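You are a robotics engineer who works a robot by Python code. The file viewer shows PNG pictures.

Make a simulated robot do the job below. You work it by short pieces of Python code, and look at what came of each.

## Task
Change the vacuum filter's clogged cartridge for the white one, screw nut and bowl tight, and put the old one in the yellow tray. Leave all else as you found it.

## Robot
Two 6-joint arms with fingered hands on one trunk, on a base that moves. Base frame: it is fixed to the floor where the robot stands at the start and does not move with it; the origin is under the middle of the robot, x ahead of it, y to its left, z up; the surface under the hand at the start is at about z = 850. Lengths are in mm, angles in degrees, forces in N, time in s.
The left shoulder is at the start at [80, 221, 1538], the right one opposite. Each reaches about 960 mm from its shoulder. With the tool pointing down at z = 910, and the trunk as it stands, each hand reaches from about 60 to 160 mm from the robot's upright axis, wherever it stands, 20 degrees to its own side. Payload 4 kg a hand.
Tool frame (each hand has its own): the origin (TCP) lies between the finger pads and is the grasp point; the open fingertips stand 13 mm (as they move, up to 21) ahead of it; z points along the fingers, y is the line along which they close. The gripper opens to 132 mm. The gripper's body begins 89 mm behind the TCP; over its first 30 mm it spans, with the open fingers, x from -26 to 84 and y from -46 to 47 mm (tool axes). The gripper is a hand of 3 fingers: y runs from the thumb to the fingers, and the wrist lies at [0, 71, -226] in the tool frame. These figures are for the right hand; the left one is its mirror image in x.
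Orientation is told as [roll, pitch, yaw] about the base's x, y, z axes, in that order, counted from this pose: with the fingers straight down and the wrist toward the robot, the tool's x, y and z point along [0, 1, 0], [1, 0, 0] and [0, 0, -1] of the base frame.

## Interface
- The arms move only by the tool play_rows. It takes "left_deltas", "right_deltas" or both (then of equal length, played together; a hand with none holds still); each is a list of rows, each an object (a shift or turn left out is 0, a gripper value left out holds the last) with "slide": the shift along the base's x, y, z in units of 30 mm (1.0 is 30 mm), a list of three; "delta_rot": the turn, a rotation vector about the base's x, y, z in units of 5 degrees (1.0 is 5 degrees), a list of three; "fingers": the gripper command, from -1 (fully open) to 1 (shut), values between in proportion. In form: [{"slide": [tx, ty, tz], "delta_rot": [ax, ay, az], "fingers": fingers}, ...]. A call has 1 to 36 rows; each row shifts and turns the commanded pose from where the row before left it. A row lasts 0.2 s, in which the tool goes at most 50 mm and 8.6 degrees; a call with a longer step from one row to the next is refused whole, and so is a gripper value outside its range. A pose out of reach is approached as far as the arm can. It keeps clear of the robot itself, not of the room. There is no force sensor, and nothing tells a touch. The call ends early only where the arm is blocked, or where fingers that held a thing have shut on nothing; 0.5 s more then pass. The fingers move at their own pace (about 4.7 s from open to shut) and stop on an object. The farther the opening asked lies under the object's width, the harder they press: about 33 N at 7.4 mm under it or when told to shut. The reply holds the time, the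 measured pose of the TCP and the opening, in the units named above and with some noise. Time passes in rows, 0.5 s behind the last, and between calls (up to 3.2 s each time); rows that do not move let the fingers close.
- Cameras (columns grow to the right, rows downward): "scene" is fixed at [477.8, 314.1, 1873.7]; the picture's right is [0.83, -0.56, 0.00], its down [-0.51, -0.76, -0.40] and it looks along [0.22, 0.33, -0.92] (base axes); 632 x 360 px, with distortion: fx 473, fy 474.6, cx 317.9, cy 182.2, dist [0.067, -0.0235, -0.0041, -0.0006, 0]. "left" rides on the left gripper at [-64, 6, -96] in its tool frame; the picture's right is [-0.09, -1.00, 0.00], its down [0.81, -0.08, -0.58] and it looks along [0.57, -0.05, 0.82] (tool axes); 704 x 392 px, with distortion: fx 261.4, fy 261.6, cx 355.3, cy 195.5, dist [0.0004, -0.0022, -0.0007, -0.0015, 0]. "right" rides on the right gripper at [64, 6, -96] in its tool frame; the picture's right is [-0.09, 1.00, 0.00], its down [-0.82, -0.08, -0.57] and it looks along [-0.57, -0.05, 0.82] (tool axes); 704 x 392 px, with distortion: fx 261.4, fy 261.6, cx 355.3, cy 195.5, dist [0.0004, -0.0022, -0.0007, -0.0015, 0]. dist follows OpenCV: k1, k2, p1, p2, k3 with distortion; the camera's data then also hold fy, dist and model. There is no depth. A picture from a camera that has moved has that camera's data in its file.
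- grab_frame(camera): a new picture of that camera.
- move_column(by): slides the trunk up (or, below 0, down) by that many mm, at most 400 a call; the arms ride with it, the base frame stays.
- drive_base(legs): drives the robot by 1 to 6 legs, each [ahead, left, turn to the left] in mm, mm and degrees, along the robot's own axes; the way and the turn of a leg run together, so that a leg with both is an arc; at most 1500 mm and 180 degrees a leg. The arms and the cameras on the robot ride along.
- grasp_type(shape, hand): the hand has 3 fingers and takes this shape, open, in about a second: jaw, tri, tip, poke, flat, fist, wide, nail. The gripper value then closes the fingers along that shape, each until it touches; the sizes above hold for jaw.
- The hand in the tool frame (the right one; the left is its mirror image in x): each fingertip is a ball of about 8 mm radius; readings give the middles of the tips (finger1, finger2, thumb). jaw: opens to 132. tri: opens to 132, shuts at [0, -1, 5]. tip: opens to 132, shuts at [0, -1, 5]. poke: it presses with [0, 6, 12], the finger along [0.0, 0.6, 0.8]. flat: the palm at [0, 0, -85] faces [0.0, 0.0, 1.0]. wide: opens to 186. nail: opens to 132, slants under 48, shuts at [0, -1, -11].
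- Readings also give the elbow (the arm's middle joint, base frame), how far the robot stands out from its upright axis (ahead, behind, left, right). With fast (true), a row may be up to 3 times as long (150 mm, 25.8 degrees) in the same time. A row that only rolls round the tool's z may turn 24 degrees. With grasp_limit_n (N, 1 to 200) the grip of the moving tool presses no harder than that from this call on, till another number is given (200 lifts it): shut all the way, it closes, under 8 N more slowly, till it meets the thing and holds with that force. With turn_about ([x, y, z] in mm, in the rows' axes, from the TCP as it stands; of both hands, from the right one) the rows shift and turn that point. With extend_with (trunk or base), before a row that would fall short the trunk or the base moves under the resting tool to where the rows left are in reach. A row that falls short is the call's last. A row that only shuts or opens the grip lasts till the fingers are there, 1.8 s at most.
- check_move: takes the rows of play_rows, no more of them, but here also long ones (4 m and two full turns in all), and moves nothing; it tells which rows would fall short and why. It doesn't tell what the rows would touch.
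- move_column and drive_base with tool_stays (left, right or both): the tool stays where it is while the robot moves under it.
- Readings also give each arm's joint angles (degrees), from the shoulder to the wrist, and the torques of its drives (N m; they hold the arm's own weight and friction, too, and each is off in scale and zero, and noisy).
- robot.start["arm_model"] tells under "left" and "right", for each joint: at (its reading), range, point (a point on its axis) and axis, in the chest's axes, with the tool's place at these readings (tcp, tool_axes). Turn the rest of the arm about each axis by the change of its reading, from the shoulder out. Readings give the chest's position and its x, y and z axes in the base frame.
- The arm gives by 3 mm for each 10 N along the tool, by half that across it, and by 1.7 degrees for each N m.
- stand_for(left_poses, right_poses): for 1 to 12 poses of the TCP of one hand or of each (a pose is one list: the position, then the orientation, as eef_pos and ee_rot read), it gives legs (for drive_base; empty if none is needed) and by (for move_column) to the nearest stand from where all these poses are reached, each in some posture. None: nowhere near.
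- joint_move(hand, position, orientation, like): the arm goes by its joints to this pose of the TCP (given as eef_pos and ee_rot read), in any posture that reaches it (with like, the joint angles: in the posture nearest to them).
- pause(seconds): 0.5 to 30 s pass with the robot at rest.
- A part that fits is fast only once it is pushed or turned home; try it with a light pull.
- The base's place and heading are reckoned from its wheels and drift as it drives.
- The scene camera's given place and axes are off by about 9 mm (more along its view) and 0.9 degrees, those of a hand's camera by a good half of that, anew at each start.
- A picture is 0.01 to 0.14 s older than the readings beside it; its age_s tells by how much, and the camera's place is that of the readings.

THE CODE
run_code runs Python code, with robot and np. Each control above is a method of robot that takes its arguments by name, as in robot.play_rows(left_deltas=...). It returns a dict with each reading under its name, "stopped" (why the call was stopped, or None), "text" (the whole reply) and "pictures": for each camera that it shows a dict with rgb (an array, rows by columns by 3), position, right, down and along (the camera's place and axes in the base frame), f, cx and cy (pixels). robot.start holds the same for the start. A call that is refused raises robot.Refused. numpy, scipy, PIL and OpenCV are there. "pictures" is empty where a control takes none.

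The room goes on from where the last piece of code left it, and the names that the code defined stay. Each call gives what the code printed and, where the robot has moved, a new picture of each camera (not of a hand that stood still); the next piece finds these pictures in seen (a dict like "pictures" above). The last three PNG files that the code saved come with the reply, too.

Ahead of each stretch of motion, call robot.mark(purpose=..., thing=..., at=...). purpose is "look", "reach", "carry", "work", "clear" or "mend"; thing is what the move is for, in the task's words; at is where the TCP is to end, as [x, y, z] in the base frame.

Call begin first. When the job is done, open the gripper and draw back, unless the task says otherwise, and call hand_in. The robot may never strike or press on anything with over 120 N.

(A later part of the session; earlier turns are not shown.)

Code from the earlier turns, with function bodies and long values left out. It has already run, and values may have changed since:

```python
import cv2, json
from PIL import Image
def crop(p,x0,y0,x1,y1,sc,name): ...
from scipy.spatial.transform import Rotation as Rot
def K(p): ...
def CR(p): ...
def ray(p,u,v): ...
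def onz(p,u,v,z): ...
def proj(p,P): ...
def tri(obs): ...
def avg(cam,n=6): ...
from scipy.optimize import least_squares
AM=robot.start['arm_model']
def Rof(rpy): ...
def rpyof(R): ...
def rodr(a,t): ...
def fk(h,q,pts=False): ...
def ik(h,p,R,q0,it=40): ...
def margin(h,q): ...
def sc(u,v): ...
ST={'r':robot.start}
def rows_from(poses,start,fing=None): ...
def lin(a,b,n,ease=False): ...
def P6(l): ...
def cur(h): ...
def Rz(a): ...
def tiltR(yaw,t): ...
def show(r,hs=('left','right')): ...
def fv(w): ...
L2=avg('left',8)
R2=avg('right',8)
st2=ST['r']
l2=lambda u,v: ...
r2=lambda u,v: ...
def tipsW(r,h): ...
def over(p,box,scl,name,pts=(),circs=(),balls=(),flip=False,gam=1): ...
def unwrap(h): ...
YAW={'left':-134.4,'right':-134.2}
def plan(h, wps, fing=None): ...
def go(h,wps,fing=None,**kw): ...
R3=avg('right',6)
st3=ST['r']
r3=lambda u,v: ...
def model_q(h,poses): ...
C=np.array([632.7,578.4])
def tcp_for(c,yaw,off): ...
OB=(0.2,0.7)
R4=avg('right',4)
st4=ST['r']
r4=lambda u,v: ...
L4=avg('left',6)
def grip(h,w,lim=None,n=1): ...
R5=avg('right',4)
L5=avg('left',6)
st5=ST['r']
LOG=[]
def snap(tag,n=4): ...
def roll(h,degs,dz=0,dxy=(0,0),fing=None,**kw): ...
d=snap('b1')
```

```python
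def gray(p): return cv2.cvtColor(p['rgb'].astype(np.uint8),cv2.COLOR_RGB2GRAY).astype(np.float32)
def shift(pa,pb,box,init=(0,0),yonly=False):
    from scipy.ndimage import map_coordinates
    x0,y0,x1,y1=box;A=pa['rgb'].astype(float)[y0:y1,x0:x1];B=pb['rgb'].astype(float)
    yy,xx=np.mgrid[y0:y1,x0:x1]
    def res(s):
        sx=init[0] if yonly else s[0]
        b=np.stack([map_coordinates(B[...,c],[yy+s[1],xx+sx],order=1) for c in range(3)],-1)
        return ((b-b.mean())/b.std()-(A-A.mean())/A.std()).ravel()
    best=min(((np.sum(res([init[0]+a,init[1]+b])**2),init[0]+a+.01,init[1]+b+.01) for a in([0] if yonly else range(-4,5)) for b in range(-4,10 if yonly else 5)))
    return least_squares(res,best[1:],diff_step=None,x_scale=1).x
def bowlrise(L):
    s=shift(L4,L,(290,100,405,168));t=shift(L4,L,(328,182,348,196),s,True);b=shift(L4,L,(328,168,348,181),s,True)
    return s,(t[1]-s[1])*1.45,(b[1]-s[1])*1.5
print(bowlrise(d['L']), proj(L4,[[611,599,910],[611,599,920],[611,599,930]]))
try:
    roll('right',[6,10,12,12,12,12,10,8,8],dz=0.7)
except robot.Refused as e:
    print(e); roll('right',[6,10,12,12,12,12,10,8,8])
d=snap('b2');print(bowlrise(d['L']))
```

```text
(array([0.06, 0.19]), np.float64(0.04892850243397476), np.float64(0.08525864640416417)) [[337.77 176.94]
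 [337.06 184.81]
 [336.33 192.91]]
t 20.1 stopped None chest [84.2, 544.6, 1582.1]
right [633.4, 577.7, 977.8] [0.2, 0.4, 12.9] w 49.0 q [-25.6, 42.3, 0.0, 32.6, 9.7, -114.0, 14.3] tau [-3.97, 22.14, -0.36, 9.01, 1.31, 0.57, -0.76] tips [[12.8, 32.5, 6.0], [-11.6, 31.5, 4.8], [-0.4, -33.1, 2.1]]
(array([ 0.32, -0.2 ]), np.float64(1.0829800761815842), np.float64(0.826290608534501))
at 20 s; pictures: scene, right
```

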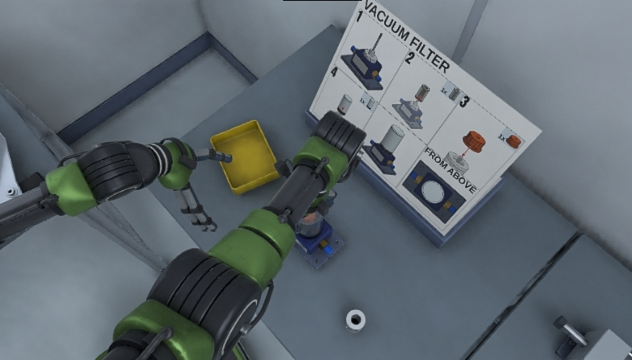

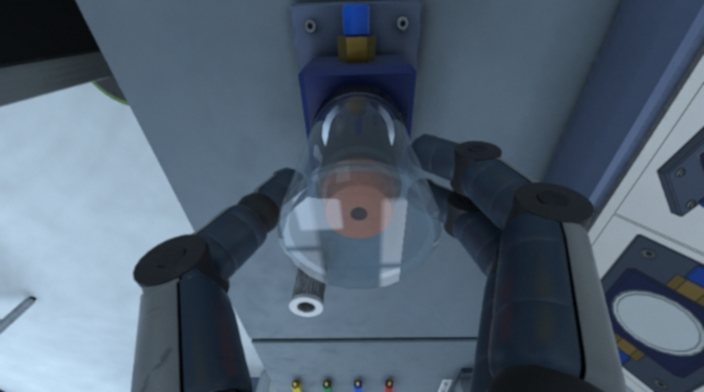

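```python
def steps(T,mx):
    n=int(np.ceil(abs(T)/mx+1));w=np.ones(n);w[0]=w[-1]=.5
    return list(T*w/w.sum())
def stroke_rows(h,degs,dz=0,off=(0,0),corr=(0,0),fing=None):
    y=YAW[h];T=sum(degs);rows=[];o=np.array([off[0],off[1],0.]);k=min(3,len(degs))
    for i,dg in enumerate(degs):
        s=-(Rof([0,0,y+dg])-Rof([0,0,y]))@o;s[2]=dz*dg/T
        if i<k:s[:2]+=np.array(corr)/k
        y+=dg;r_={'delta_rot':[0,0,dg/5],'slide':list(s/30)}
        if fing is not None:r_['fingers']=fing
        rows.append(r_)
    return rows
def stroke(h,degs,dz=0,off=(0,0),corr=(0,0),fing=None,pre=(),post=(),**kw):
    rows=list(pre)+stroke_rows(h,degs,dz,off,corr,fing)+list(post)
    r=robot.play_rows(**{h+'_deltas':rows},**kw);YAW[h]+=sum(degs);show(r,(h,))
    ex=[l for l in r['text'].split('\n') if not l.startswith(('left_','right_','time_s','trunk','robot x','stands','chest'))]
    if ex:print(ex)
    return r
OB=(0.7,0.5)
stroke('right',steps(178,14),dz=1.3,off=OB,corr=(0,-1.2))
d=snap('b3');print(bowlrise(d['L']))
over(d['L'],(270,120,420,330),5,'a.png',flip=True,gam=.7,balls=[(c,8) for c in tipsW(d['st'],'right')]);
```

```text
t 23.3 stopped None chest [82.9, 545.4, 1581.8]
right [633.3, 579.1, 978.6] [0.1, 0.1, -169.3] w 49.0 q [-30.3, 13.1, 0.0, 79.9, -15.9, -55.6, -155.1] tau [-0.54, 13.42, -0.15, 10.18, -0.35, 1.22, 0.01] tips [[12.8, 32.5, 6.0], [-11.6, 31.5, 4.8], [-0.4, -33.1, 2.1]]
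["right joints allow a turn about the tool's z of: [330.0, -10.0]"]
(array([-0.03,  0.11]), np.float64(2.2584709585327007), np.float64(1.5331005000232805))
at 23 s; pictures: scene, right, a.png
```

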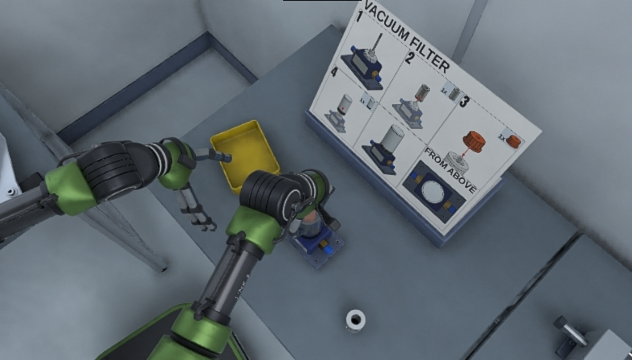

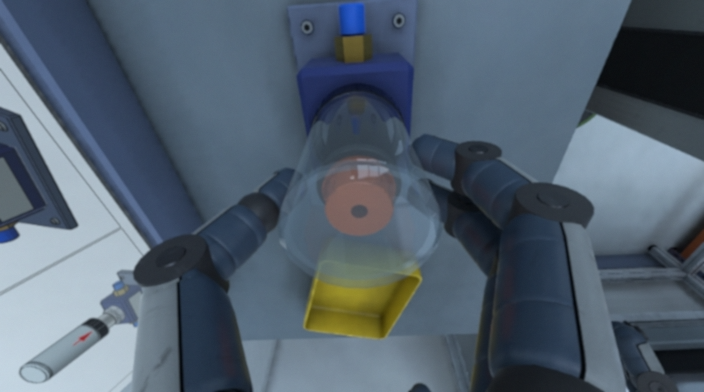

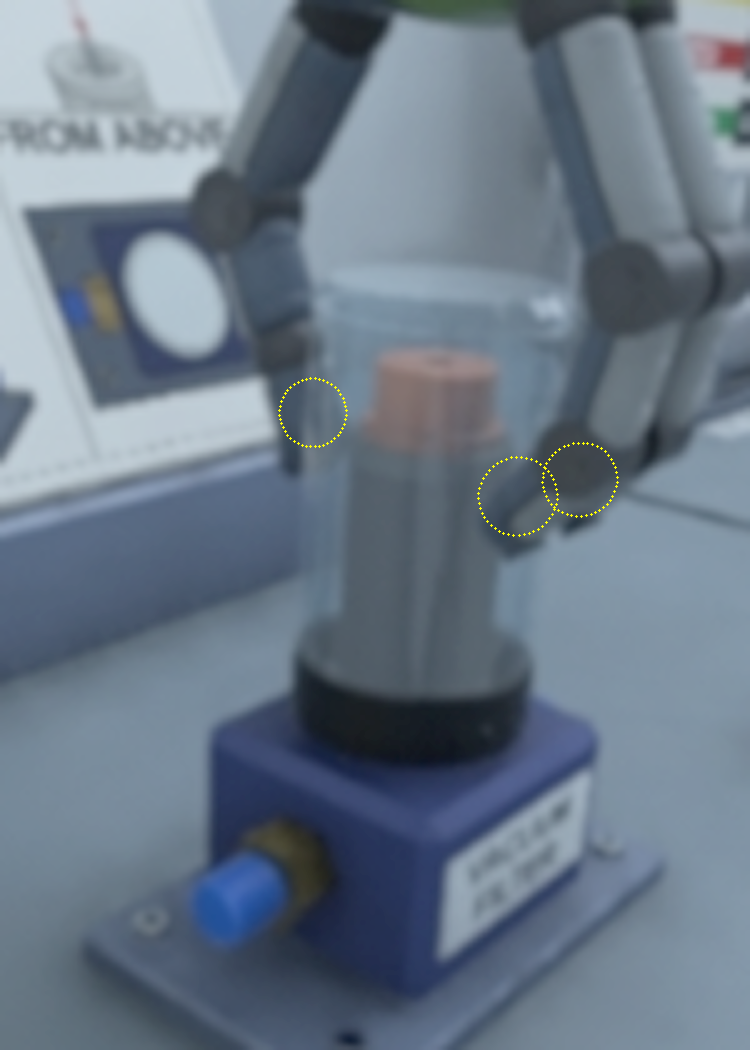

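```python
def darkspot(p,uv,win=3,sig=1.0):
    g=gray(p);g=cv2.resize(g,None,fx=8,fy=8,interpolation=cv2.INTER_CUBIC)
    u,v=int((uv[0]+.5)*8),int((uv[1]+.5)*8);w=int(win*8);m=100
    x0=max(0,u-w-m);y0=max(0,v-w-m);s=g[y0:v+w+m,x0:u+w+m]
    dg=cv2.GaussianBlur(s,(0,0),sig*8)-cv2.GaussianBlur(s,(0,0),sig*16)
    ya=max(0,v-w-y0);s=dg[ya:v+w-y0,u-w-x0:u+w-x0];j,i=np.unravel_index(np.argmin(s),s.shape)
    return np.array([(u-w+i+.5)/8-.5,(ya+y0+j+.5)/8-.5])
b1,b2,b3=LOG[0],LOG[1],LOG[2]
# screws: A near-left, B near-right, Cc far-right, D far-left, N nut centre
OBS=[]
def add(p,st,h,name,uv,auto=True,sig=1.0):
    q=darkspot(p,uv,sig=sig) if auto else np.array(uv,float)
    OBS.append((p,st,h,name,q));print(name,uv,q)
for p,st,dd in((R2,st2,dict(C=(326,79),B=(373,108),N=(314,195))),(R3,st3,dict(C=(357,7),B=(418,49),D=(305,123),N=(360,148))),(R4,st4,dict(C=(356,10),B=(432,61),N=(358,213))),(R5,st5,dict(C=(357,10),B=(433,61),N=(360,214))),
  (b1['R'],b1['st'],dict(D=(280,66),C=(433,62),A=(294,145),N=(360,214))),(b2['R'],b2['st'],dict(A=(310,26),D=(402,23),N=(358,213))),(b3['R'],b3['st'],dict(C=(307,27),B=(398,21),N=(359,211)))):
    for k,uv in dd.items(): add(p,st,'right',k,uv,sig=(3.5 if p is not R2 else 2) if k=='N' else 1.2)
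for k,uv in dict(A=l2(486,182),B=l2(176,423),D=l2(725,331),N=l2(383,1000)).items(): add(L2,st2,'left',k,uv[1:],False)
def corrected(p,st,h,e):
    Rt=Rof(st[h+'_ee_rot']);q=dict(p);q['position']=np.array(p['position'])+Rt@e[:3]
    M=Rot.from_rotvec(Rt@e[3:],degrees=True).as_matrix()
    for k in('right','down','along'):q[k]=M@p[k]
    return q
PT=dict(A=[593,630,857],B=[610,517,857],C=[674,527,857],D=[656,639,857],N=[633,578,994])
def bundle(verbose=True):
    global E,PTS
    names=list(PT);views=[]
    for o in OBS:
        if not any(o[0] is v for v in views):views.append(o[0])
    vi=[[i for i,v in enumerate(views) if v is o[0]][0] for o in OBS];nP=len(names)
    def un(x): return {'left':x[:6],'right':x[6:12]},dict(zip(names,x[12:12+3*nP].reshape(-1,3))),x[12+3*nP:].reshape(-1,6)
    def res(x):
        E,P,V=un(x);r=[]
        for o,i in zip(OBS,vi):
            p,st,h,n,uv=o;r+=list((proj(corrected(p,st,h,E[h]+V[i]),P[n])[0]-uv)/.35)
        for h in E:r+=list(E[h]/[3,3,3,.35,.35,.35])
        r+=list((V/[.35,.35,.35,.12,.12,.12]).ravel())
        zs=np.array([P[k][2] for k in 'ABCD']);r+=list((zs-zs.mean())/.15)
        r+=list((P['A']+P['C']-P['B']-P['D'])[:2]/.1)+list(((P['A']+P['C'])/2-P['N'])[:2]/.3)
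        return np.array(r)
    x0=np.r_[np.zeros(12),np.ravel([PT[k] for k in names]),np.zeros(6*len(views))]
    s=least_squares(res,x0);E,PTS,V=un(s.x);sd=np.sqrt(np.diag(np.linalg.inv(s.jac.T@s.jac)));sE,sP,_=un(sd)
    if verbose:
        print('cost',2*s.cost,len(s.fun)-len(x0));print(E,sE)
        for k in PTS:print(k,PTS[k],sP[k])
bundle()
```

```text
C (326, 79) [325.56  78.81]
B (373, 108) [372.81 108.69]
N (314, 195) [313.81 194.69]
C (357, 7) [356.94   6.94]
B (418, 49) [418.19  48.94]
D (305, 123) [305.44 122.19]
N (360, 148) [360.69 147.69]
C (356, 10) [356.06   9.69]
B (432, 61) [431.94  61.19]
N (358, 213) [357.44 213.44]
C (357, 10) [356.56   9.44]
B (433, 61) [432.56  61.06]
N (360, 214) [359.19 213.94]
D (280, 66) [279.69  66.19]
C (433, 62) [433.31  61.69]
A (294, 145) [293.31 145.81]
N (360, 214) [359.19 213.69]
A (310, 26) [309.56  25.69]
D (402, 23) [402.44  22.94]
N (358, 213) [357.94 213.31]
C (307, 27) [306.44  27.06]
B (398, 21) [398.69  20.44]
N (359, 211) [358.94 210.69]
A (350.5, 119.83333333333333) [350.5  119.83]
B (298.8333333333333, 160.0) [298.83 160.  ]
D (390.3333333333333, 144.66666666666666) [390.33 144.67]
N (333.3333333333333, 256.16666666666663) [333.33 256.17]
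cost 24.87057999320214 47
{'left': array([ 2.  , -1.36, -0.32,  0.07,  0.16,  0.15]), 'right': array([ 0.16, -1.71,  1.24, -0.01, -0.01, -0.29])} {'left': array([2.11, 1.43, 2.15, 0.22, 0.28, 0.24]), 'right': array([0.78, 0.38, 2.26, 0.08, 0.17, 0.25])}
A [594.   628.96 859.47] [0.46 0.47 2.69]
B [612.24 517.54 859.47] [0.43 0.49 2.7 ]
C [675.   527.67 859.49] [0.45 0.46 2.69]
D [656.75 639.1  859.47] [0.43 0.5  2.69]
N [634.42 578.44 994.74] [0.22 0.25 2.31]
at 23 s; pictures: none, as the robot has not moved
```

```python
C=np.array([634.2,578.3]);OB=(0.7,-0.1)
for d_ in [dict(R=R4,st=st4),dict(R=R5,st=st5)]+LOG:
    st=d_['st'];Rt=Rof(st['right_ee_rot']);print(Rt.T@(d_['R']['position']-st['right_eef_pos']),Rt.T@d_['R']['along'])
grip('right',68)
d=snap('free191');print(bowlrise(d['L']))
def back(h,yaw,z,c,off,mx=22):
    v=cur(h);tg=tcp_for(c,YAW[h],off)
    return stroke(h,steps(yaw-YAW[h],mx),dz=z-v[2],off=off,corr=tg-v[:2])
back('right',-139,977,C,OB)
d=snap('free-139');
grip('right',0,30)
d=snap('g2');print(bowlrise(d['L']))
```

```text
[ 62.75   5.59 -96.89] [-0.57 -0.05  0.82]
[ 63.99   4.9  -96.37] [-0.57 -0.05  0.82]
[ 65.28   4.24 -96.99] [-0.57 -0.05  0.82]
[ 62.64   7.24 -95.83] [-0.57 -0.05  0.82]
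[ 63.4    5.06 -97.3 ] [-0.57 -0.05  0.82]
t 24.5 stopped None chest [82.4, 545.4, 1581.8]
right [634.3, 578.9, 980.3] [0.0, 0.3, -169.2] w 67.4 q [-30.3, 13.0, 0.0, 80.1, -15.8, -55.6, -155.1] tau [-0.02, 11.41, 0.02, 8.43, -0.5, 0.96, -0.05] tips [[11.1, 42.3, 5.2], [-12.3, 42.2, 5.2], [-0.4, -42.9, 3.9]]
(array([0.  , 0.11]), np.float64(2.2196884419773646), np.float64(1.5249002678903643))
t 28.4 stopped None chest [82.5, 545.3, 1581.8]
right [632.4, 579.1, 976.8] [-0.1, 0.6, -139.3] w 67.5 q [-25.7, 12.3, 0.0, 80.5, 11.5, -53.6, 162.3] tau [-0.82, 11.54, 0.38, 8.99, -0.34, 0.94, -0.18] tips [[11.1, 42.3, 5.2], [-12.3, 42.2, 5.2], [-0.4, -42.9, 3.9]]
["right joints allow a turn about the tool's z of: [0.0, -340.0]"]
t 29.8 stopped None chest [83.6, 545.8, 1583.1]
right [632.6, 579.8, 975.6] [0.0, 0.4, -139.1] w 49.5 q [-25.8, 12.4, 0.0, 80.3, 11.4, -53.7, 162.2] tau [-0.67, 12.02, 0.08, 9.18, -0.32, 0.84, 0.01] tips [[12.5, 32.7, 5.3], [-12.5, 30.9, 5.3], [-0.4, -33.8, 2.7]]
(array([-0.51,  0.13]), np.float64(2.286869958894407), np.float64(1.270012553541854))
at 30 s; pictures: scene, right
```

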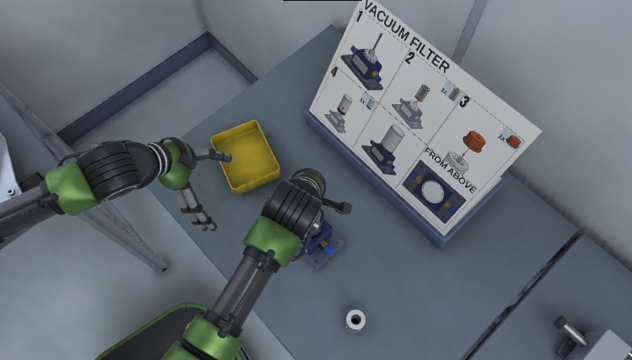

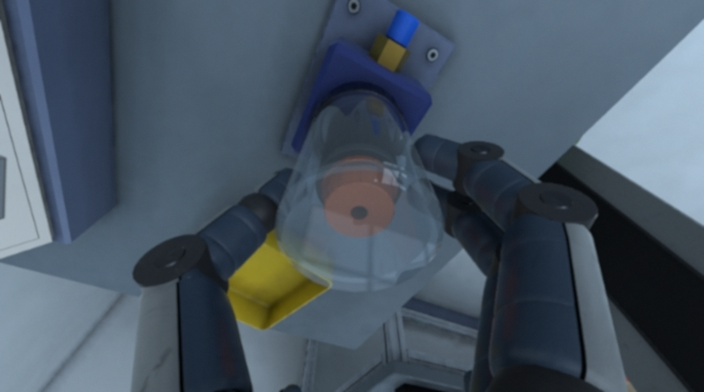

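```python
for d_ in LOG: print(d_['tag'],darkspot(d_['R'],(359,212),5,3.5))
ACC={'left':np.zeros(3),'right':np.zeros(3)};HIST=[]
_play=robot.play_rows
def play(**kw):
    r=_play(**kw)
    for h in ACC:
        for row in kw.get(h+'_deltas') or []: ACC[h]=ACC[h]+30*np.array(row.get('slide',[0,0,0]))
    HIST.append((r,dict(ACC)));return r
try: robot.play_rows=play
except Exception as e: print(e)
stroke('right',steps(330,18),dz=3.0,off=OB,corr=(0.6,-0.6))
d=snap('b4');print(bowlrise(d['L']),darkspot(d['R'],(359,208),7,3.5))
over(d['L'],(270,120,420,330),5,'a.png',flip=True,gam=.7);
```

```text
b1 [359.19 213.69]
b2 [357.81 213.44]
b3 [358.94 210.69]
free191 [358.94 207.56]
free-139 [357.19 211.56]
g2 [358.56 212.44]
t 34.3 stopped None chest [83.7, 547.8, 1582.5]
right [634.7, 579.3, 977.5] [0.2, 0.0, -169.3] w 49.1 q [-30.3, 13.0, 0.0, 80.0, -15.9, -55.7, -155.1] tau [0.86, 13.77, 0.32, 10.62, -1.21, 0.67, -0.38] tips [[12.3, 31.7, 5.1], [-12.5, 30.9, 5.3], [-0.4, -33.8, 2.7]]
["right joints allow a turn about the tool's z of: [330.0, -10.0]"]
(array([-0.54,  0.35]), np.float64(4.270908344712449), np.float64(3.040498365252404)) [358.44 208.31]
at 34 s; pictures: scene, right, a.png
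```

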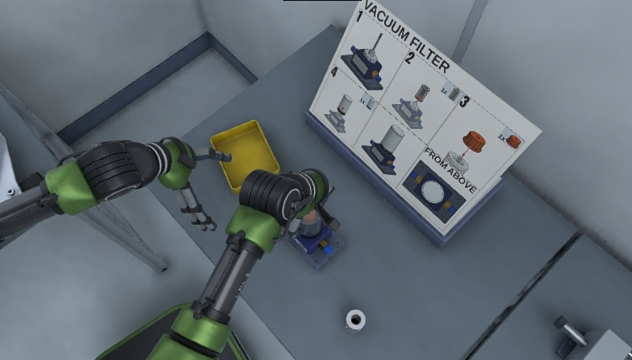

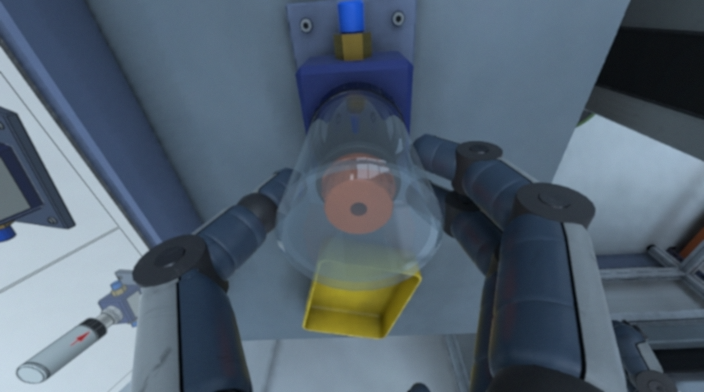

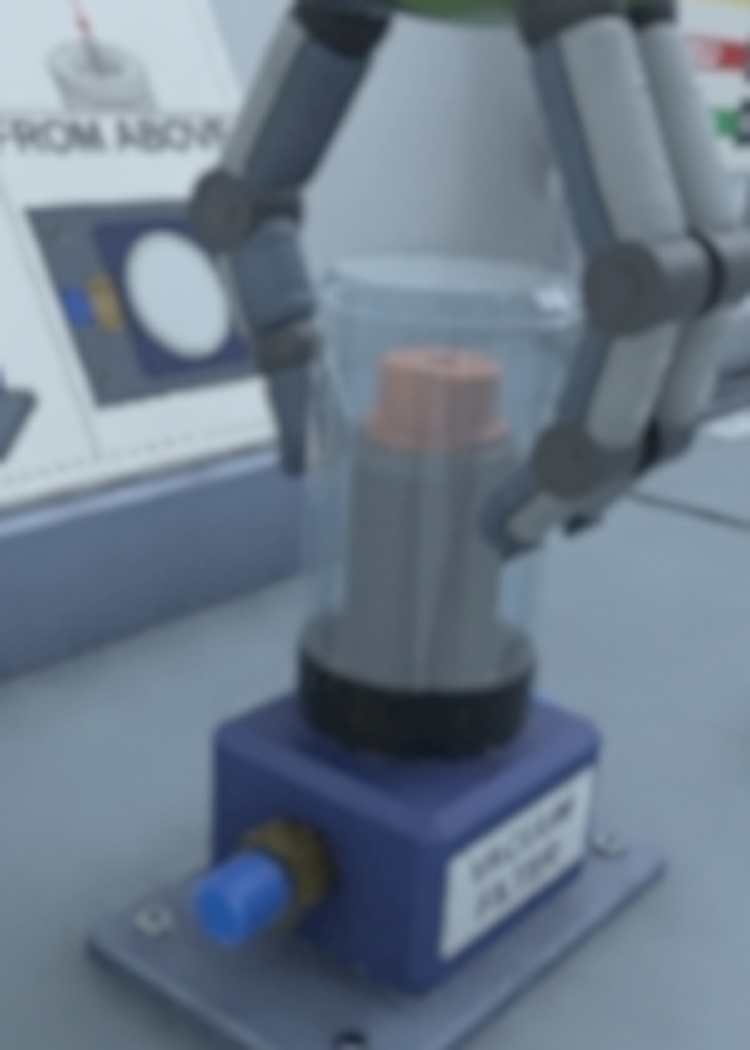

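```python
def jac(h,st):
    x,Rm,P,A=fk(h,st[h+'_joint angles'],True);idx=[0,1,3,4,5,6]
    return np.array([np.r_[np.cross(A[i],x-P[i])/1000,A[i]] for i in idx])
def force(h,st,st0):
    idx=[0,1,3,4,5,6];dt=(np.array(st[h+'_joint torques'])-st0[h+'_joint torques'])[idx]
    J=jac(h,st);W=1/np.array([.5,.6,.5,.12,.12,.08]);pri=1/np.array([20,20,20,.1,.1,1])
    return np.linalg.lstsq(np.r_[J*W[:,None],np.diag(pri)],np.r_[dt*W,np.zeros(6)],rcond=None)[0]
T={d_['tag']:d_ for d_ in LOG}
print(force('right',T['b3']['st'],T['free191']['st']),force('right',T['b4']['st'],T['free191']['st']),force('right',T['g2']['st'],T['free-139']['st']),force('right',st5,st4))
grip('right',68);f2=ST['r'];print(force('right',T['b4']['st'],f2))
stroke('right',steps(-330,22),dz=-2.5,off=OB,corr=(-0.2,0.3),post=[{'fingers':1.0}])
d=snap('g3');print(bowlrise(d['L']),darkspot(d['R'],(359,210),7,3.5),force('right',d['st'],T['free-139']['st']))
stroke('right',steps(330,18),dz=3.0,off=OB)
d=snap('b5');print(bowlrise(d['L']),darkspot(d['R'],(359,208),7,3.5),force('right',d['st'],f2))
over(d['L'],(270,120,420,330),5,'a.png',flip=True,gam=.7);
```

```text
[-0.71  0.8   4.16  0.01 -0.    0.03] [-1.92 -3.45  7.83 -0.02 -0.    0.05] [-0.89 -0.38  1.51 -0.01  0.01 -0.21] [-2.23 -1.38  3.37 -0.03 -0.03 -0.02]
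t 35.7 stopped None chest [81.9, 545.5, 1581.4]
right [634.7, 577.3, 981.0] [0.2, 0.4, -169.2] w 67.9 q [-30.2, 13.1, 0.0, 80.2, -15.7, -55.8, -155.4] tau [-0.85, 11.09, -0.62, 8.78, -0.51, 0.87, -0.04] tips [[12.4, 42.1, 5.4], [-12.7, 42.2, 5.4], [-0.6, -44.1, 3.9]]
[-0.86 -3.54  6.87  0.01  0.03  0.04]
t 40.8 stopped None chest [82.4, 545.8, 1581.4]
right [632.9, 579.5, 977.4] [-0.1, 0.2, -138.9] w 49.0 q [-25.7, 12.6, 0.0, 80.2, 11.6, -53.9, 162.0] tau [-0.22, 12.55, -0.33, 8.96, -0.33, 0.96, -0.07] tips [[11.8, 32.7, 5.6], [-11.7, 32.1, 5.4], [0.7, -33.2, 3.2]]
["right joints allow a turn about the tool's z of: [0.0, -340.0]"]
(array([-0.25,  0.1 ]), np.float64(4.262170514324841), np.float64(3.08068002529257)) [359.44 212.06] [ 0.   -0.32  1.08  0.01  0.03 -0.15]
t 45.4 stopped None chest [82.1, 545.6, 1581.4]
right [633.5, 579.1, 982.2] [0.0, 0.5, -169.2] w 49.0 q [-30.2, 13.0, 0.0, 80.3, -15.8, -55.6, -155.3] tau [-0.6, 11.86, -0.18, 8.81, -0.47, 0.91, -0.13] tips [[11.8, 32.7, 5.6], [-11.3, 31.2, 5.1], [0.7, -33.2, 3.2]]
["right joints allow a turn about the tool's z of: [330.0, -10.0]"]
(array([-0.07,  0.06]), np.float64(10.025063997453568), np.float64(-4.88225520607141)) [360.31 206.19] [ 0.08 -0.08  0.69  0.01  0.03  0.11]
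at 45 s; pictures: scene, a.png
```

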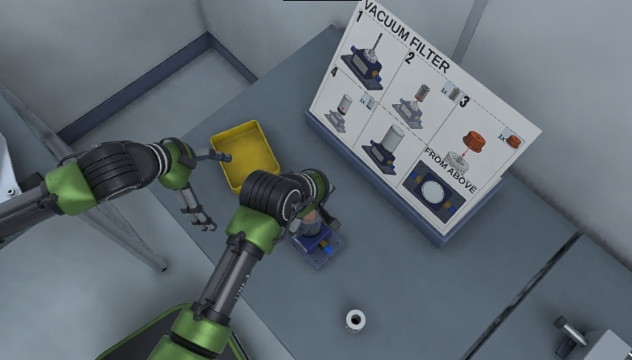

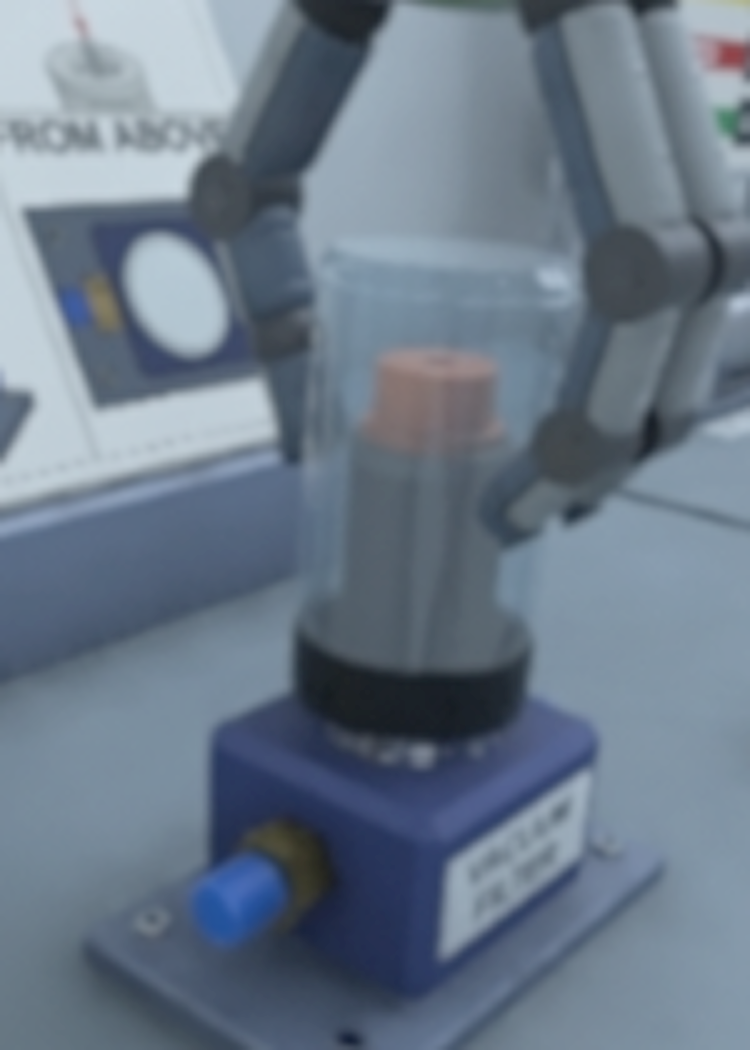

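```python
Lc=corrected(L2,st2,'left',E['left'])
def zat(p,u,v,xy):
    o,d=ray(p,u,v);t=((np.array(xy)-o[:2])@d[:2])/(d[:2]@d[:2]);return o+d*t
lc=lambda u,v:(Lc,270+u/6-.5,90+v/6-.5)
dirn=(Lc['position'][:2]-C);dirn/=np.linalg.norm(dirn)
print('collar r',np.linalg.norm(zat(*lc(270,630),C)-zat(*lc(557,630),C))/2)
for n_,(u,v,r_) in dict(colbot=(415,511,29),coltop=(410,589,29),nutbot=(388,890,17),nuttop=(383,1000,0),bowltop=(375,1085,0)).items(): print(n_,zat(*lc(u,v),C+dirn*r_))
cB,_=tri([lc(106,405),(corrected(R2,st2,'right',E['right']),)+r2(765,325)[1:],(corrected(R3,st3,'right',E['right']),)+r3(1056,138)[1:]]);print('cornerB',cB)
ex=(PTS['C']-PTS['B']);ex/=np.linalg.norm(ex);ey=np.array([-ex[1],ex[0],0]);c3=np.r_[C,0]
rel=np.array([(cB-c3)@ex,(cB-c3)@ey]);print(rel)
cA=c3+rel[0]*ex-rel[1]*ey;print(zat(*lc(483,92),cA[:2]),zat(*lc(483,68),cA[:2]))
Rb1=corrected(b1['R'],b1['st'],'right',E['right']);Rb2=corrected(b2['R'],b2['st'],'right',E['right'])
a=over(Rb1,(535,135,655,225),6,None);b=over(Rb2,(280,240,340,330),6,None);c=over(Lc,(205,150,265,240),6,None)
Image.fromarray(np.hstack([a,b,c])).save('a.png')
over(Lc,(320,90,380,130),14,'b.png',gam=.6,pts=[[*cA[:2],z] for z in(845,850,855)]);
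```

```text
collar r 28.700442502206492
colbot [612.91 598.04 908.85]
coltop [613.12 598.25 925.3 ]
nutbot [621.96 590.11 978.84]
nuttop [634.45 578.55 994.62]
bowltop [ 634.33  578.43 1009.73]
cornerB [602.07 503.05 854.07]
[-43.39 -69.17]
[580.17 639.49 854.56] [579.96 639.28 849.07]
at 45 s; pictures: a.png, b.png
```

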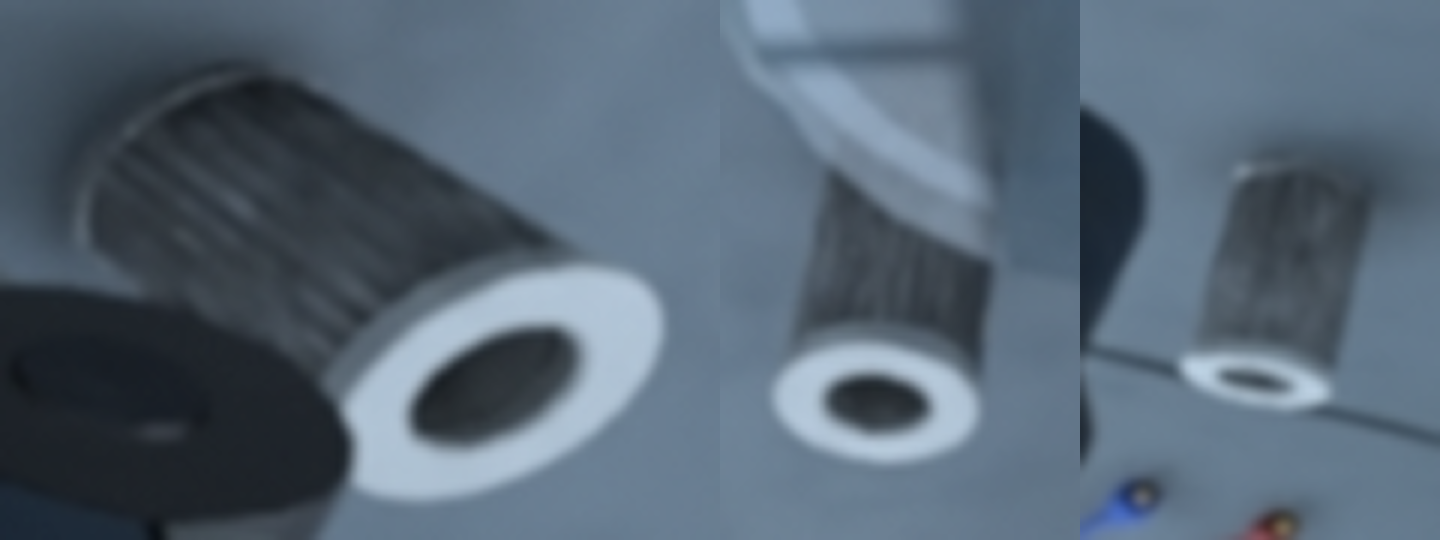

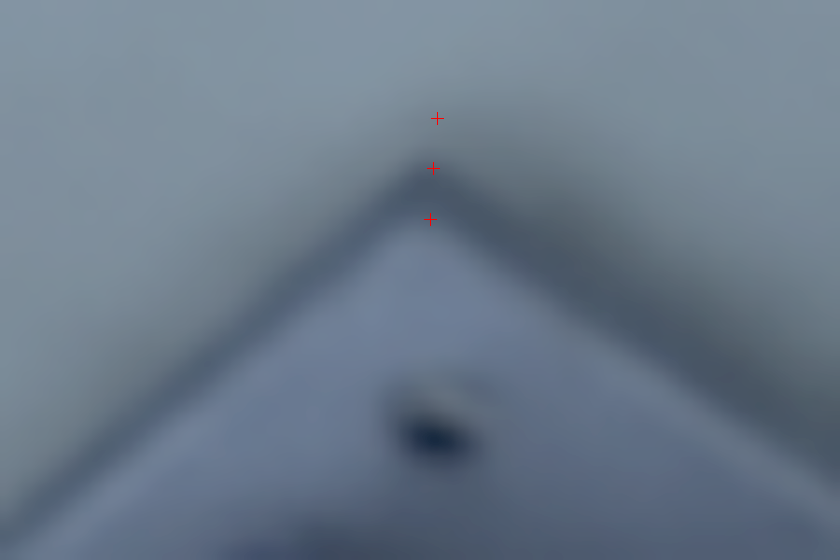

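```python
Wc,res_=tri([(Rb1,535+495/6-.5,135+387/6-.5),(Rb2,280+(877-720)/6-.5,240+403/6-.5),(Lc,205+(1255-1080)/6-.5,150+380/6-.5)]);print('white top',Wc,res_)
print('white r',np.linalg.norm(onz(Rb2,280+(772-720)/6-.5,240+397/6-.5,Wc[2])-onz(Rb2,280+(981-720)/6-.5,240+409/6-.5,Wc[2]))/2)
dd=Rb1['position'][:2]-Wc[:2];dd/=np.linalg.norm(dd);print('white bottom',zat(Rb1,535+130/6-.5,135+118/6-.5,Wc[:2]+dd*18.5))
B5=LOG[-1];ACC_bowl=ACC['right'].copy()
robot.mark(purpose='carry',thing='bowl',at=[730,340,912])
v=unwrap('right');print(v)
x,y=v[:2];rp=list(v[3:5])
go('right',[([x,y,987,*rp,v[5]],1),([x,y,997,*rp,v[5]],1),([x,y,1072,*rp,v[5]],5),([x+5,y-15,1083,*rp,v[5]-2],1),([x+25,y-70,1080,*rp,v[5]-10],2),([705,410,1020,*rp,v[5]-24],4),([728,347,960,*rp,v[5]-31],3),([730,340,935,*rp,v[5]-31],2),([730,340,917,*rp,v[5]-31],3)])
d=snap('bdown')
Lc=corrected(d['L'],d['st'],'left',E['left']);v=cur('right')
over(Lc,(230,170,330,290),8,'a.png',flip=True,gam=.7,circs=[([v[0],v[1],848.5],28.7)]);
```

```text
white top [606.33 369.93 907.81] [0.29, 0.69, 0.86]
white r 18.98428948246558
white bottom [613.97 386.79 848.98]
[633.5 579.1 982.2   0.    0.5 190.8]
t 50.4 stopped None chest [82.9, 545.7, 1581.4]
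right [731.1, 337.6, 915.4] [0.3, 0.3, 160.2] w 49.0 q [-3.6, 21.0, 0.0, 57.8, -22.9, -43.4, -144.2] tau [0.33, 14.53, 0.18, 8.22, -0.58, 1.05, -0.15] tips [[11.8, 32.7, 5.6], [-11.3, 31.2, 5.1], [0.7, -33.2, 3.2]]
at 50 s; pictures: scene, right, a.png
```

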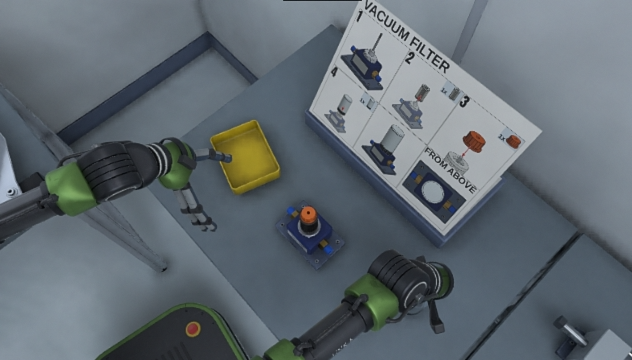

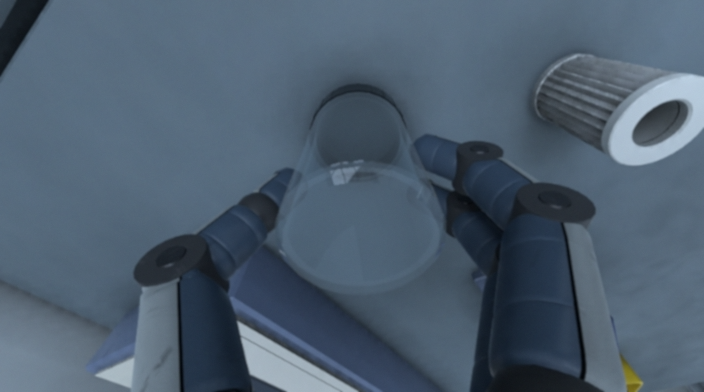

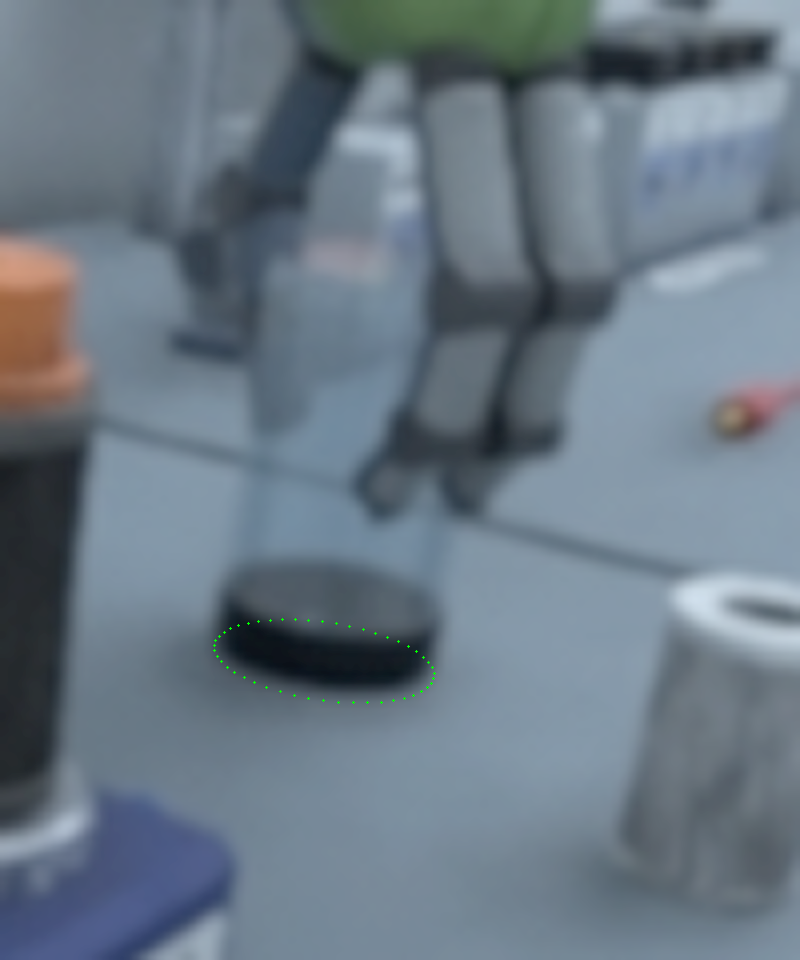

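```python
def slide(h,ds,fing=None,**kw):
    rows=[{'slide':list(np.array(d_,float)/30)} for d_ in ds]
    if fing is not None:
        for r_ in rows:r_['fingers']=fing
    r=robot.play_rows(**{h+'_deltas':rows},**kw);show(r,(h,));return r
BD=d
slide('right',[[0,0,-3],[0,0,-2.2]]);print(force('right',ST['r'],BD['st']))
d=snap('bset',8);Lc=corrected(d['L'],d['st'],'left',E['left'])
over(Lc,(295,160,385,280),9,'a.png',flip=True,gam=.7);
over(Lc,(295,160,385,280),9,'b.png',flip=True,gam=.7,circs=[([*C,994.7],13.5),([*C,978],16),([*C,918],19)]);
```

```text
t 51.0 stopped None chest [82.5, 545.8, 1581.5]
right [730.5, 339.2, 912.6] [0.3, 0.3, 160.2] w 49.0 q [-3.7, 21.5, 0.0, 56.6, -23.3, -42.7, -143.6] tau [-0.83, 13.77, -0.12, 7.2, -0.26, 0.88, -0.04] tips [[11.8, 32.7, 5.6], [-11.3, 31.2, 5.1], [0.7, -33.2, 3.2]]
[-0.78  1.62 -1.12 -0.02  0.01 -0.  ]
at 51 s; pictures: scene, right, a.png, b.png
```

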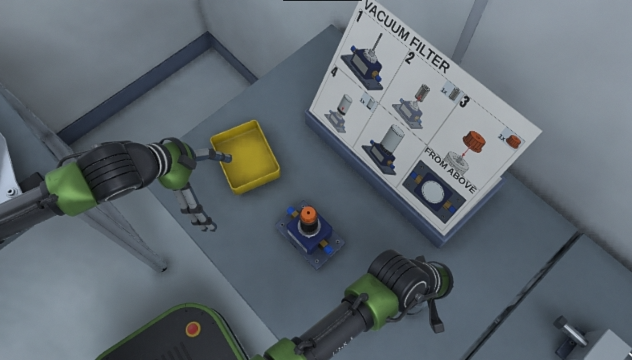

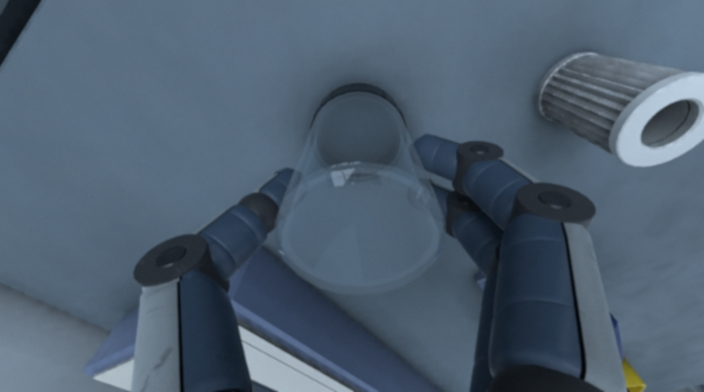

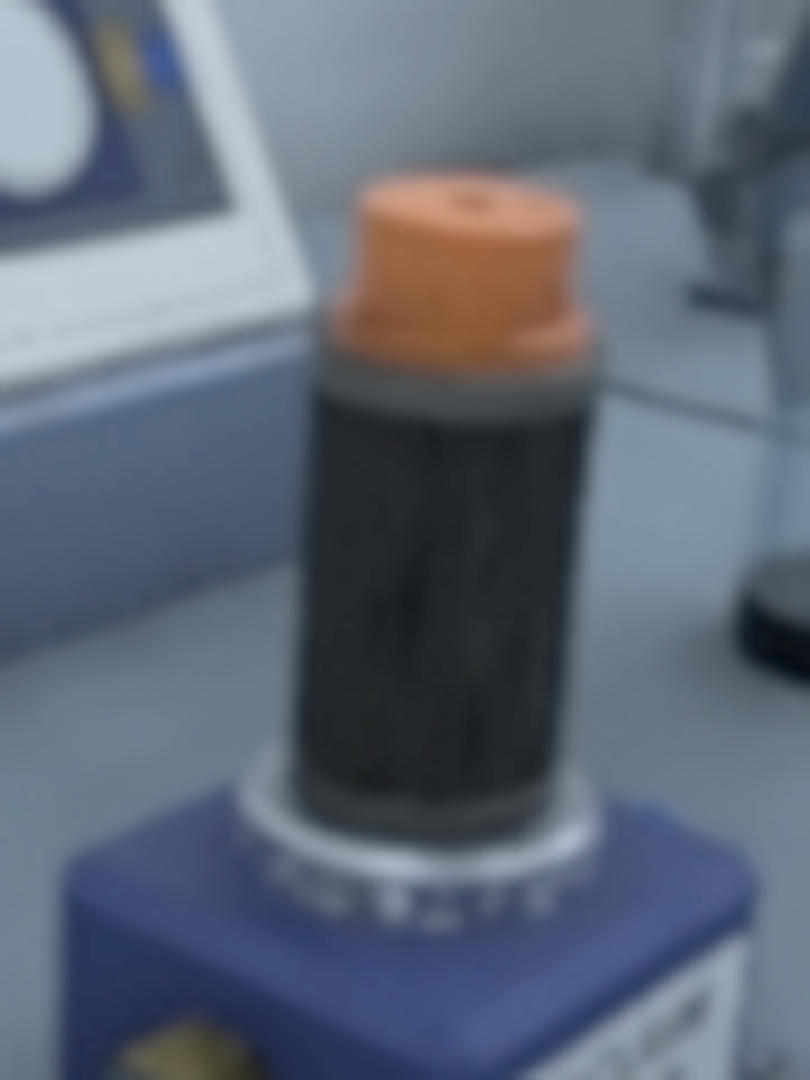

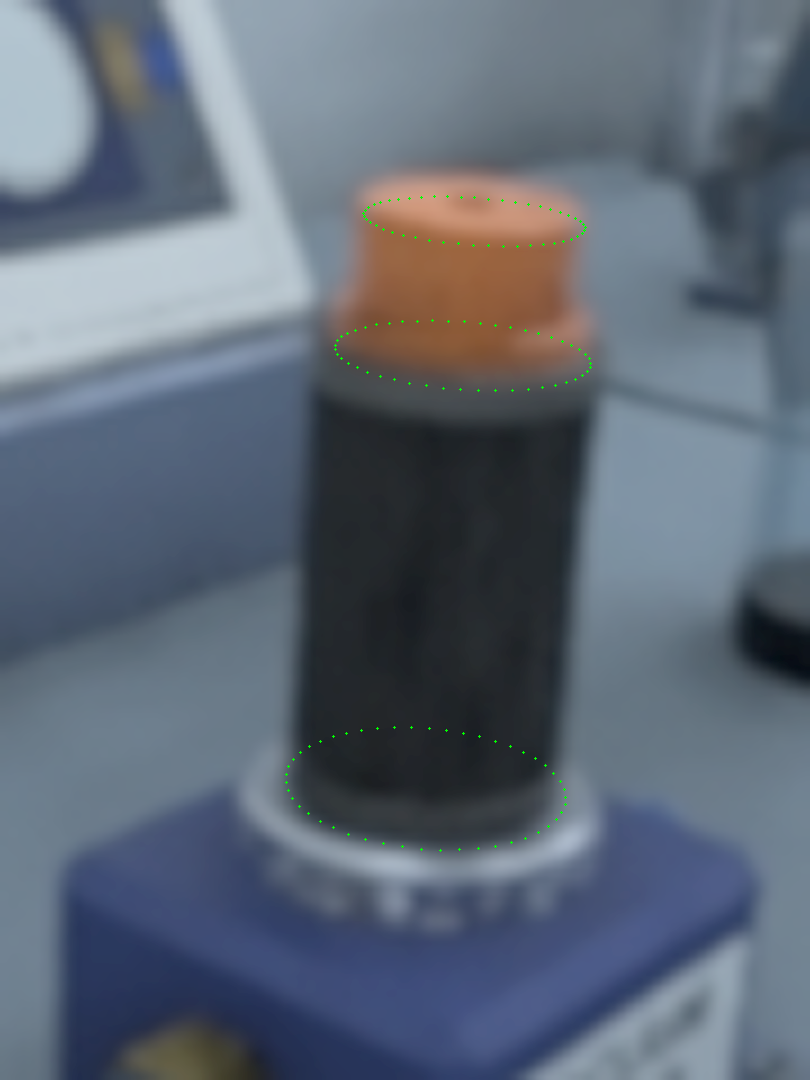

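```python
BS=d
print('collar shift',shift(BD['R'],BS['R'],(330,78,390,100)),'top shift',shift(BD['R'],BS['R'],(335,280,385,298)),'hand in left',shift(BD['L'],BS['L'],(250,228,290,270))-shift(BD['L'],BS['L'],(290,100,405,168)))
print(tri([(Rb1,535+495/6-.5,135+387/6-.5),(Rb2,280+(877-720)/6-.5,240+403/6-.5),(corrected(BD['R'],BD['st'],'right',E['right']),659,124)]))
for tilt in(0,-2,-3):
  for bk in(0,10,15,20,25,30,35,40):
    out=[]
    for z in range(970,1024,2):
        c=C+bk*np.array([.88,.475])
        o=model_q('right',lin([*c,z,0,tilt,160],[*c,z,0,tilt,28],5))[-1]
        if o[0] and o[2]>0 and o[1][3]>14: out.append((z,round(o[1][3])))
    print(tilt,bk,out[:1],out[-1:])
```

```text
collar shift [ 0.32 -0.54] top shift [-0.66  0.29] hand in left [ 0.95 -1.52]
(array([605.47, 366.42, 905.19]), [0.7, 1.11, 0.64])
0 0 [(970, 24)] [(980, 31)]
0 10 [(980, 18)] [(992, 28)]
0 15 [(988, 17)] [(1000, 28)]
0 20 [(996, 16)] [(1006, 26)]
0 25 [(1006, 18)] [(1014, 25)]
0 30 [(1014, 16)] [(1020, 23)]
0 35 [] []
0 40 [] []
-2 0 [(970, 33)] [(976, 36)]
-2 10 [(970, 24)] [(988, 34)]
-2 15 [(972, 16)] [(994, 33)]
-2 20 [(980, 16)] [(1000, 32)]
-2 25 [(988, 15)] [(1006, 30)]
-2 30 [(998, 17)] [(1012, 29)]
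-2 35 [(1006, 15)] [(1018, 27)]
-2 40 [(1016, 17)] [(1022, 23)]
-3 0 [(970, 36)] [(974, 38)]
-3 10 [(970, 29)] [(986, 36)]
-3 15 [(970, 23)] [(990, 34)]
-3 20 [(972, 15)] [(996, 33)]
-3 25 [(982, 18)] [(1002, 32)]
-3 30 [(990, 17)] [(1008, 31)]
-3 35 [(998, 16)] [(1016, 30)]
-3 40 [(1008, 18)] [(1022, 28)]
at 51 s; pictures: none, as the robot has not moved
```

```python
robot.mark(purpose='clear',thing='bowl',at=[730,340,980])
grip('right',68);BO=snap('bopen');ACC_bset=ACC['right'].copy()
def shoulder(h):
    r=ST['r'];return (np.array(r['chest position'])+np.array(r['chest axes']).T@np.array(AM[h]['point'][1]))[:2]
v=unwrap('right');sh=shoulder('right');n=18
pol=lambda p:(np.linalg.norm(p[:2]-sh),np.degrees(np.arctan2(*(p[:2]-sh)[::-1])))
d0,a0=pol(v);d1,a1=pol(C);print(d0,a0,d1,a1)
k=np.arange(1,n+1)
yaws=v[5]+np.cumsum(steps(-139-v[5],17.7));print(len(yaws))
ang=np.radians(np.interp(k,[4,5,17,18],[a0,a0+1,a1-1,a1]));dist=np.interp(k,[4,9,11,18],[d0,565,564,d1]);zz=np.interp(k,[0,1,4,6,9,11,15],[v[2],v[2]+10,978,998,1009,1014,1030])
FL=[np.r_[sh+dist[i]*np.array([np.cos(ang[i]),np.sin(ang[i])]),zz[i],0,0,yaws[i]] for i in range(n)]
for f_,o in zip(FL,model_q('right',FL)):print(f_.round(0),o)
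v0=v.copy();v0[3:5]=0
rowsF=rows_from(P6(FL),P6([v0])[0],[None]*6+[fv(50)]*12);print(robot.check_move(right_deltas=rowsF)['text'])
print([(h_[0]['right_ee_rot']) for h_ in HIST],[d_['st']['right_ee_rot'] for d_ in LOG[:6]])
```

```text
t 52.2 stopped None chest [82.6, 545.7, 1581.4]
right [730.0, 340.0, 911.1] [0.2, 0.3, 160.2] w 68.0 q [-3.7, 21.4, 0.0, 56.5, -23.4, -42.6, -143.5] tau [-0.05, 13.78, 0.34, 7.93, -0.57, 0.87, -0.05] tips [[11.7, 42.6, 4.8], [-12.9, 42.3, 5.3], [0.0, -44.1, 4.0]]
570.0949766462862 1.5544124353290427 537.7296897971412 28.15889929366295
18
[730. 340. 921.   0.   0. 151.] (True, array([  -4.6,   22.1,    0. ,   57.3,  -28.8,  -48.4, -132.7]), np.float64(39.3))
[730. 340. 940.   0.   0. 134.] (True, array([  -6.4,   24.1,    0. ,   57.5,  -36.3,  -60.6, -114.3]), np.float64(54.4))
[730. 340. 959.   0.   0. 116.] (True, array([ -7.5,  27.1,   0. ,  56. , -39.7, -73.3, -99.5]), np.float64(41.7))
[730. 340. 978.   0.   0.  99.] (True, array([ -7.8,  30.9,   0. ,  53. , -40.2, -85.4, -86.1]), np.float64(29.6))
[729. 350. 988.   0.   0.  81.] (True, array([ -8.5,  35.5,   0. ,  46.8, -37.9, -95.6, -71. ]), np.float64(19.4))
[726. 370. 998.   0.   0.  63.] (True, array([  -9.5,   40.6,    0. ,   39.5,  -32.1, -104.4,  -54.5]), np.float64(10.6))
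[ 723.  390. 1002.    0.    0.   46.] (True, array([  -9.9,   46. ,    0. ,   29.9,  -23. , -109. ,  -36.1]), np.float64(6.0))
[ 720.  410. 1005.    0.    0.   28.] (True, array([ -10. ,   51. ,    0. ,   20.8,  -11.8, -110.2,  -17.6]), np.float64(4.8))
[ 715.  430. 1009.    0.    0.   11.] (True, array([  -9.9,   52. ,    0. ,   19.4,    0. , -111.5,    0.1]), np.float64(3.5))
[ 711.  450. 1012.    0.    0.   -7.] (True, array([  -9.8,   48.2,    0. ,   27.4,   12.2, -113.9,   18.7]), np.float64(1.1))
[ 705.  469. 1014.    0.    0.  -25.] (True, array([  -9.9,   43.2,    0. ,   37.4,   23.8, -113.2,   38.3]), np.float64(1.8))
[ 696.  487. 1018.    0.    0.  -42.] (True, array([ -10.3,   37. ,    0. ,   49.2,   33.1, -109.6,   58.1]), np.float64(5.4))
[ 686.  505. 1022.    0.    0.  -60.] (True, array([ -11.2,   31.3,    0. ,   59.7,   38.7, -102.4,   76.6]), np.float64(12.6))
[ 676.  523. 1026.    0.    0.  -77.] (True, array([-12.8,  26. ,   0. ,  69. ,  40. , -93.3,  94. ]), np.float64(21.7))
[ 665.  540. 1030.    0.    0.  -95.] (True, array([-15.4,  21.2,   0. ,  77. ,  37.1, -83.2, 111.7]), np.float64(31.8))
[ 654.  556. 1030.    0.    0. -113.] (True, array([-18.8,  17.2,   0. ,  82.8,  29.8, -73.1, 130.4]), np.float64(41.6))
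[ 642.  572. 1030.    0.    0. -130.] (True, array([-23.2,  14.3,   0. ,  86.9,  18. , -65.4, 151.9]), np.float64(20.1))
[ 634.  578. 1030.    0.    0. -139.] (True, array([-25.5,  13.1,   0. ,  88.6,  10.5, -63.1, 163.9]), np.float64(8.1))
every row is in reach
right fingertips at the last pose, as now bent (base frame): [[611.0, 542.0, 1025.0], [595.0, 560.0, 1025.0], [668.0, 607.0, 1027.0]]
[[0.2, 0.0, -169.3], [0.2, 0.4, -169.2], [-0.1, 0.2, -138.9], [0.0, 0.5, -169.2], [0.3, 0.3, 160.2], [0.3, 0.3, 160.2], [0.2, 0.3, 160.2]] [[0.1, 0.1, -77.4], [0.2, 0.4, 12.9], [0.1, 0.1, -169.3], [0.0, 0.3, -169.2], [-0.1, 0.6, -139.3], [0.0, 0.4, -139.1]]
at 52 s; pictures: scene, right
```

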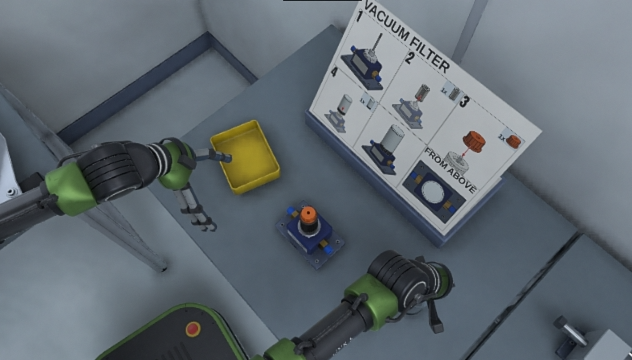

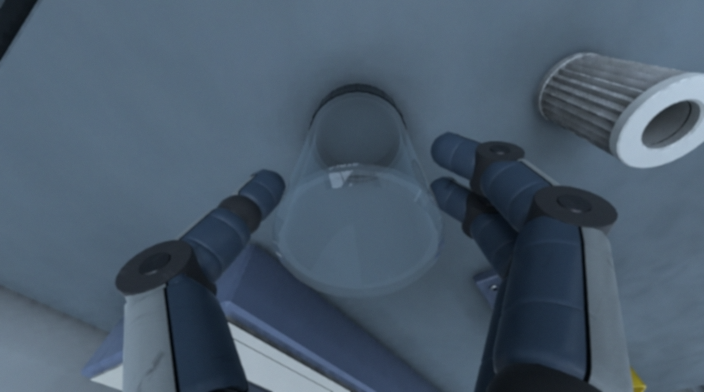

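```python
robot.mark(purpose='reach',thing='nut',at=[634,578,996])
rowsF=rows_from(P6(FL),P6([v0])[0],[fv(78)]*6+[fv(48)]*12)
for r_ in rowsF: r_['delta_rot'][0]=0;r_['delta_rot'][1]=0
r=robot.play_rows(right_deltas=rowsF);YAW['right']=-139;show(r,('right',))
if r['stopped'] is None:
    NH0=snap('nuthover0')
    r=robot.drive_base(legs=[[-15,-7,0]],tool_stays='both');show(r);print(r['robot x, y, heading'])
    NH=snap('nuthover');sh=shoulder('right');print(pol(C))
```

```text
Traceback (most recent call last):
  File "code28", line 5, in <module>
    r=robot.play_rows(right_deltas=rowsF);YAW['right']=-139;show(r,('right',))
  File "code21", line 6, in play
    r=_play(**kw)
Refused: row 1 steps farther than a row can; nothing moved
at 52 s; pictures: scene
```

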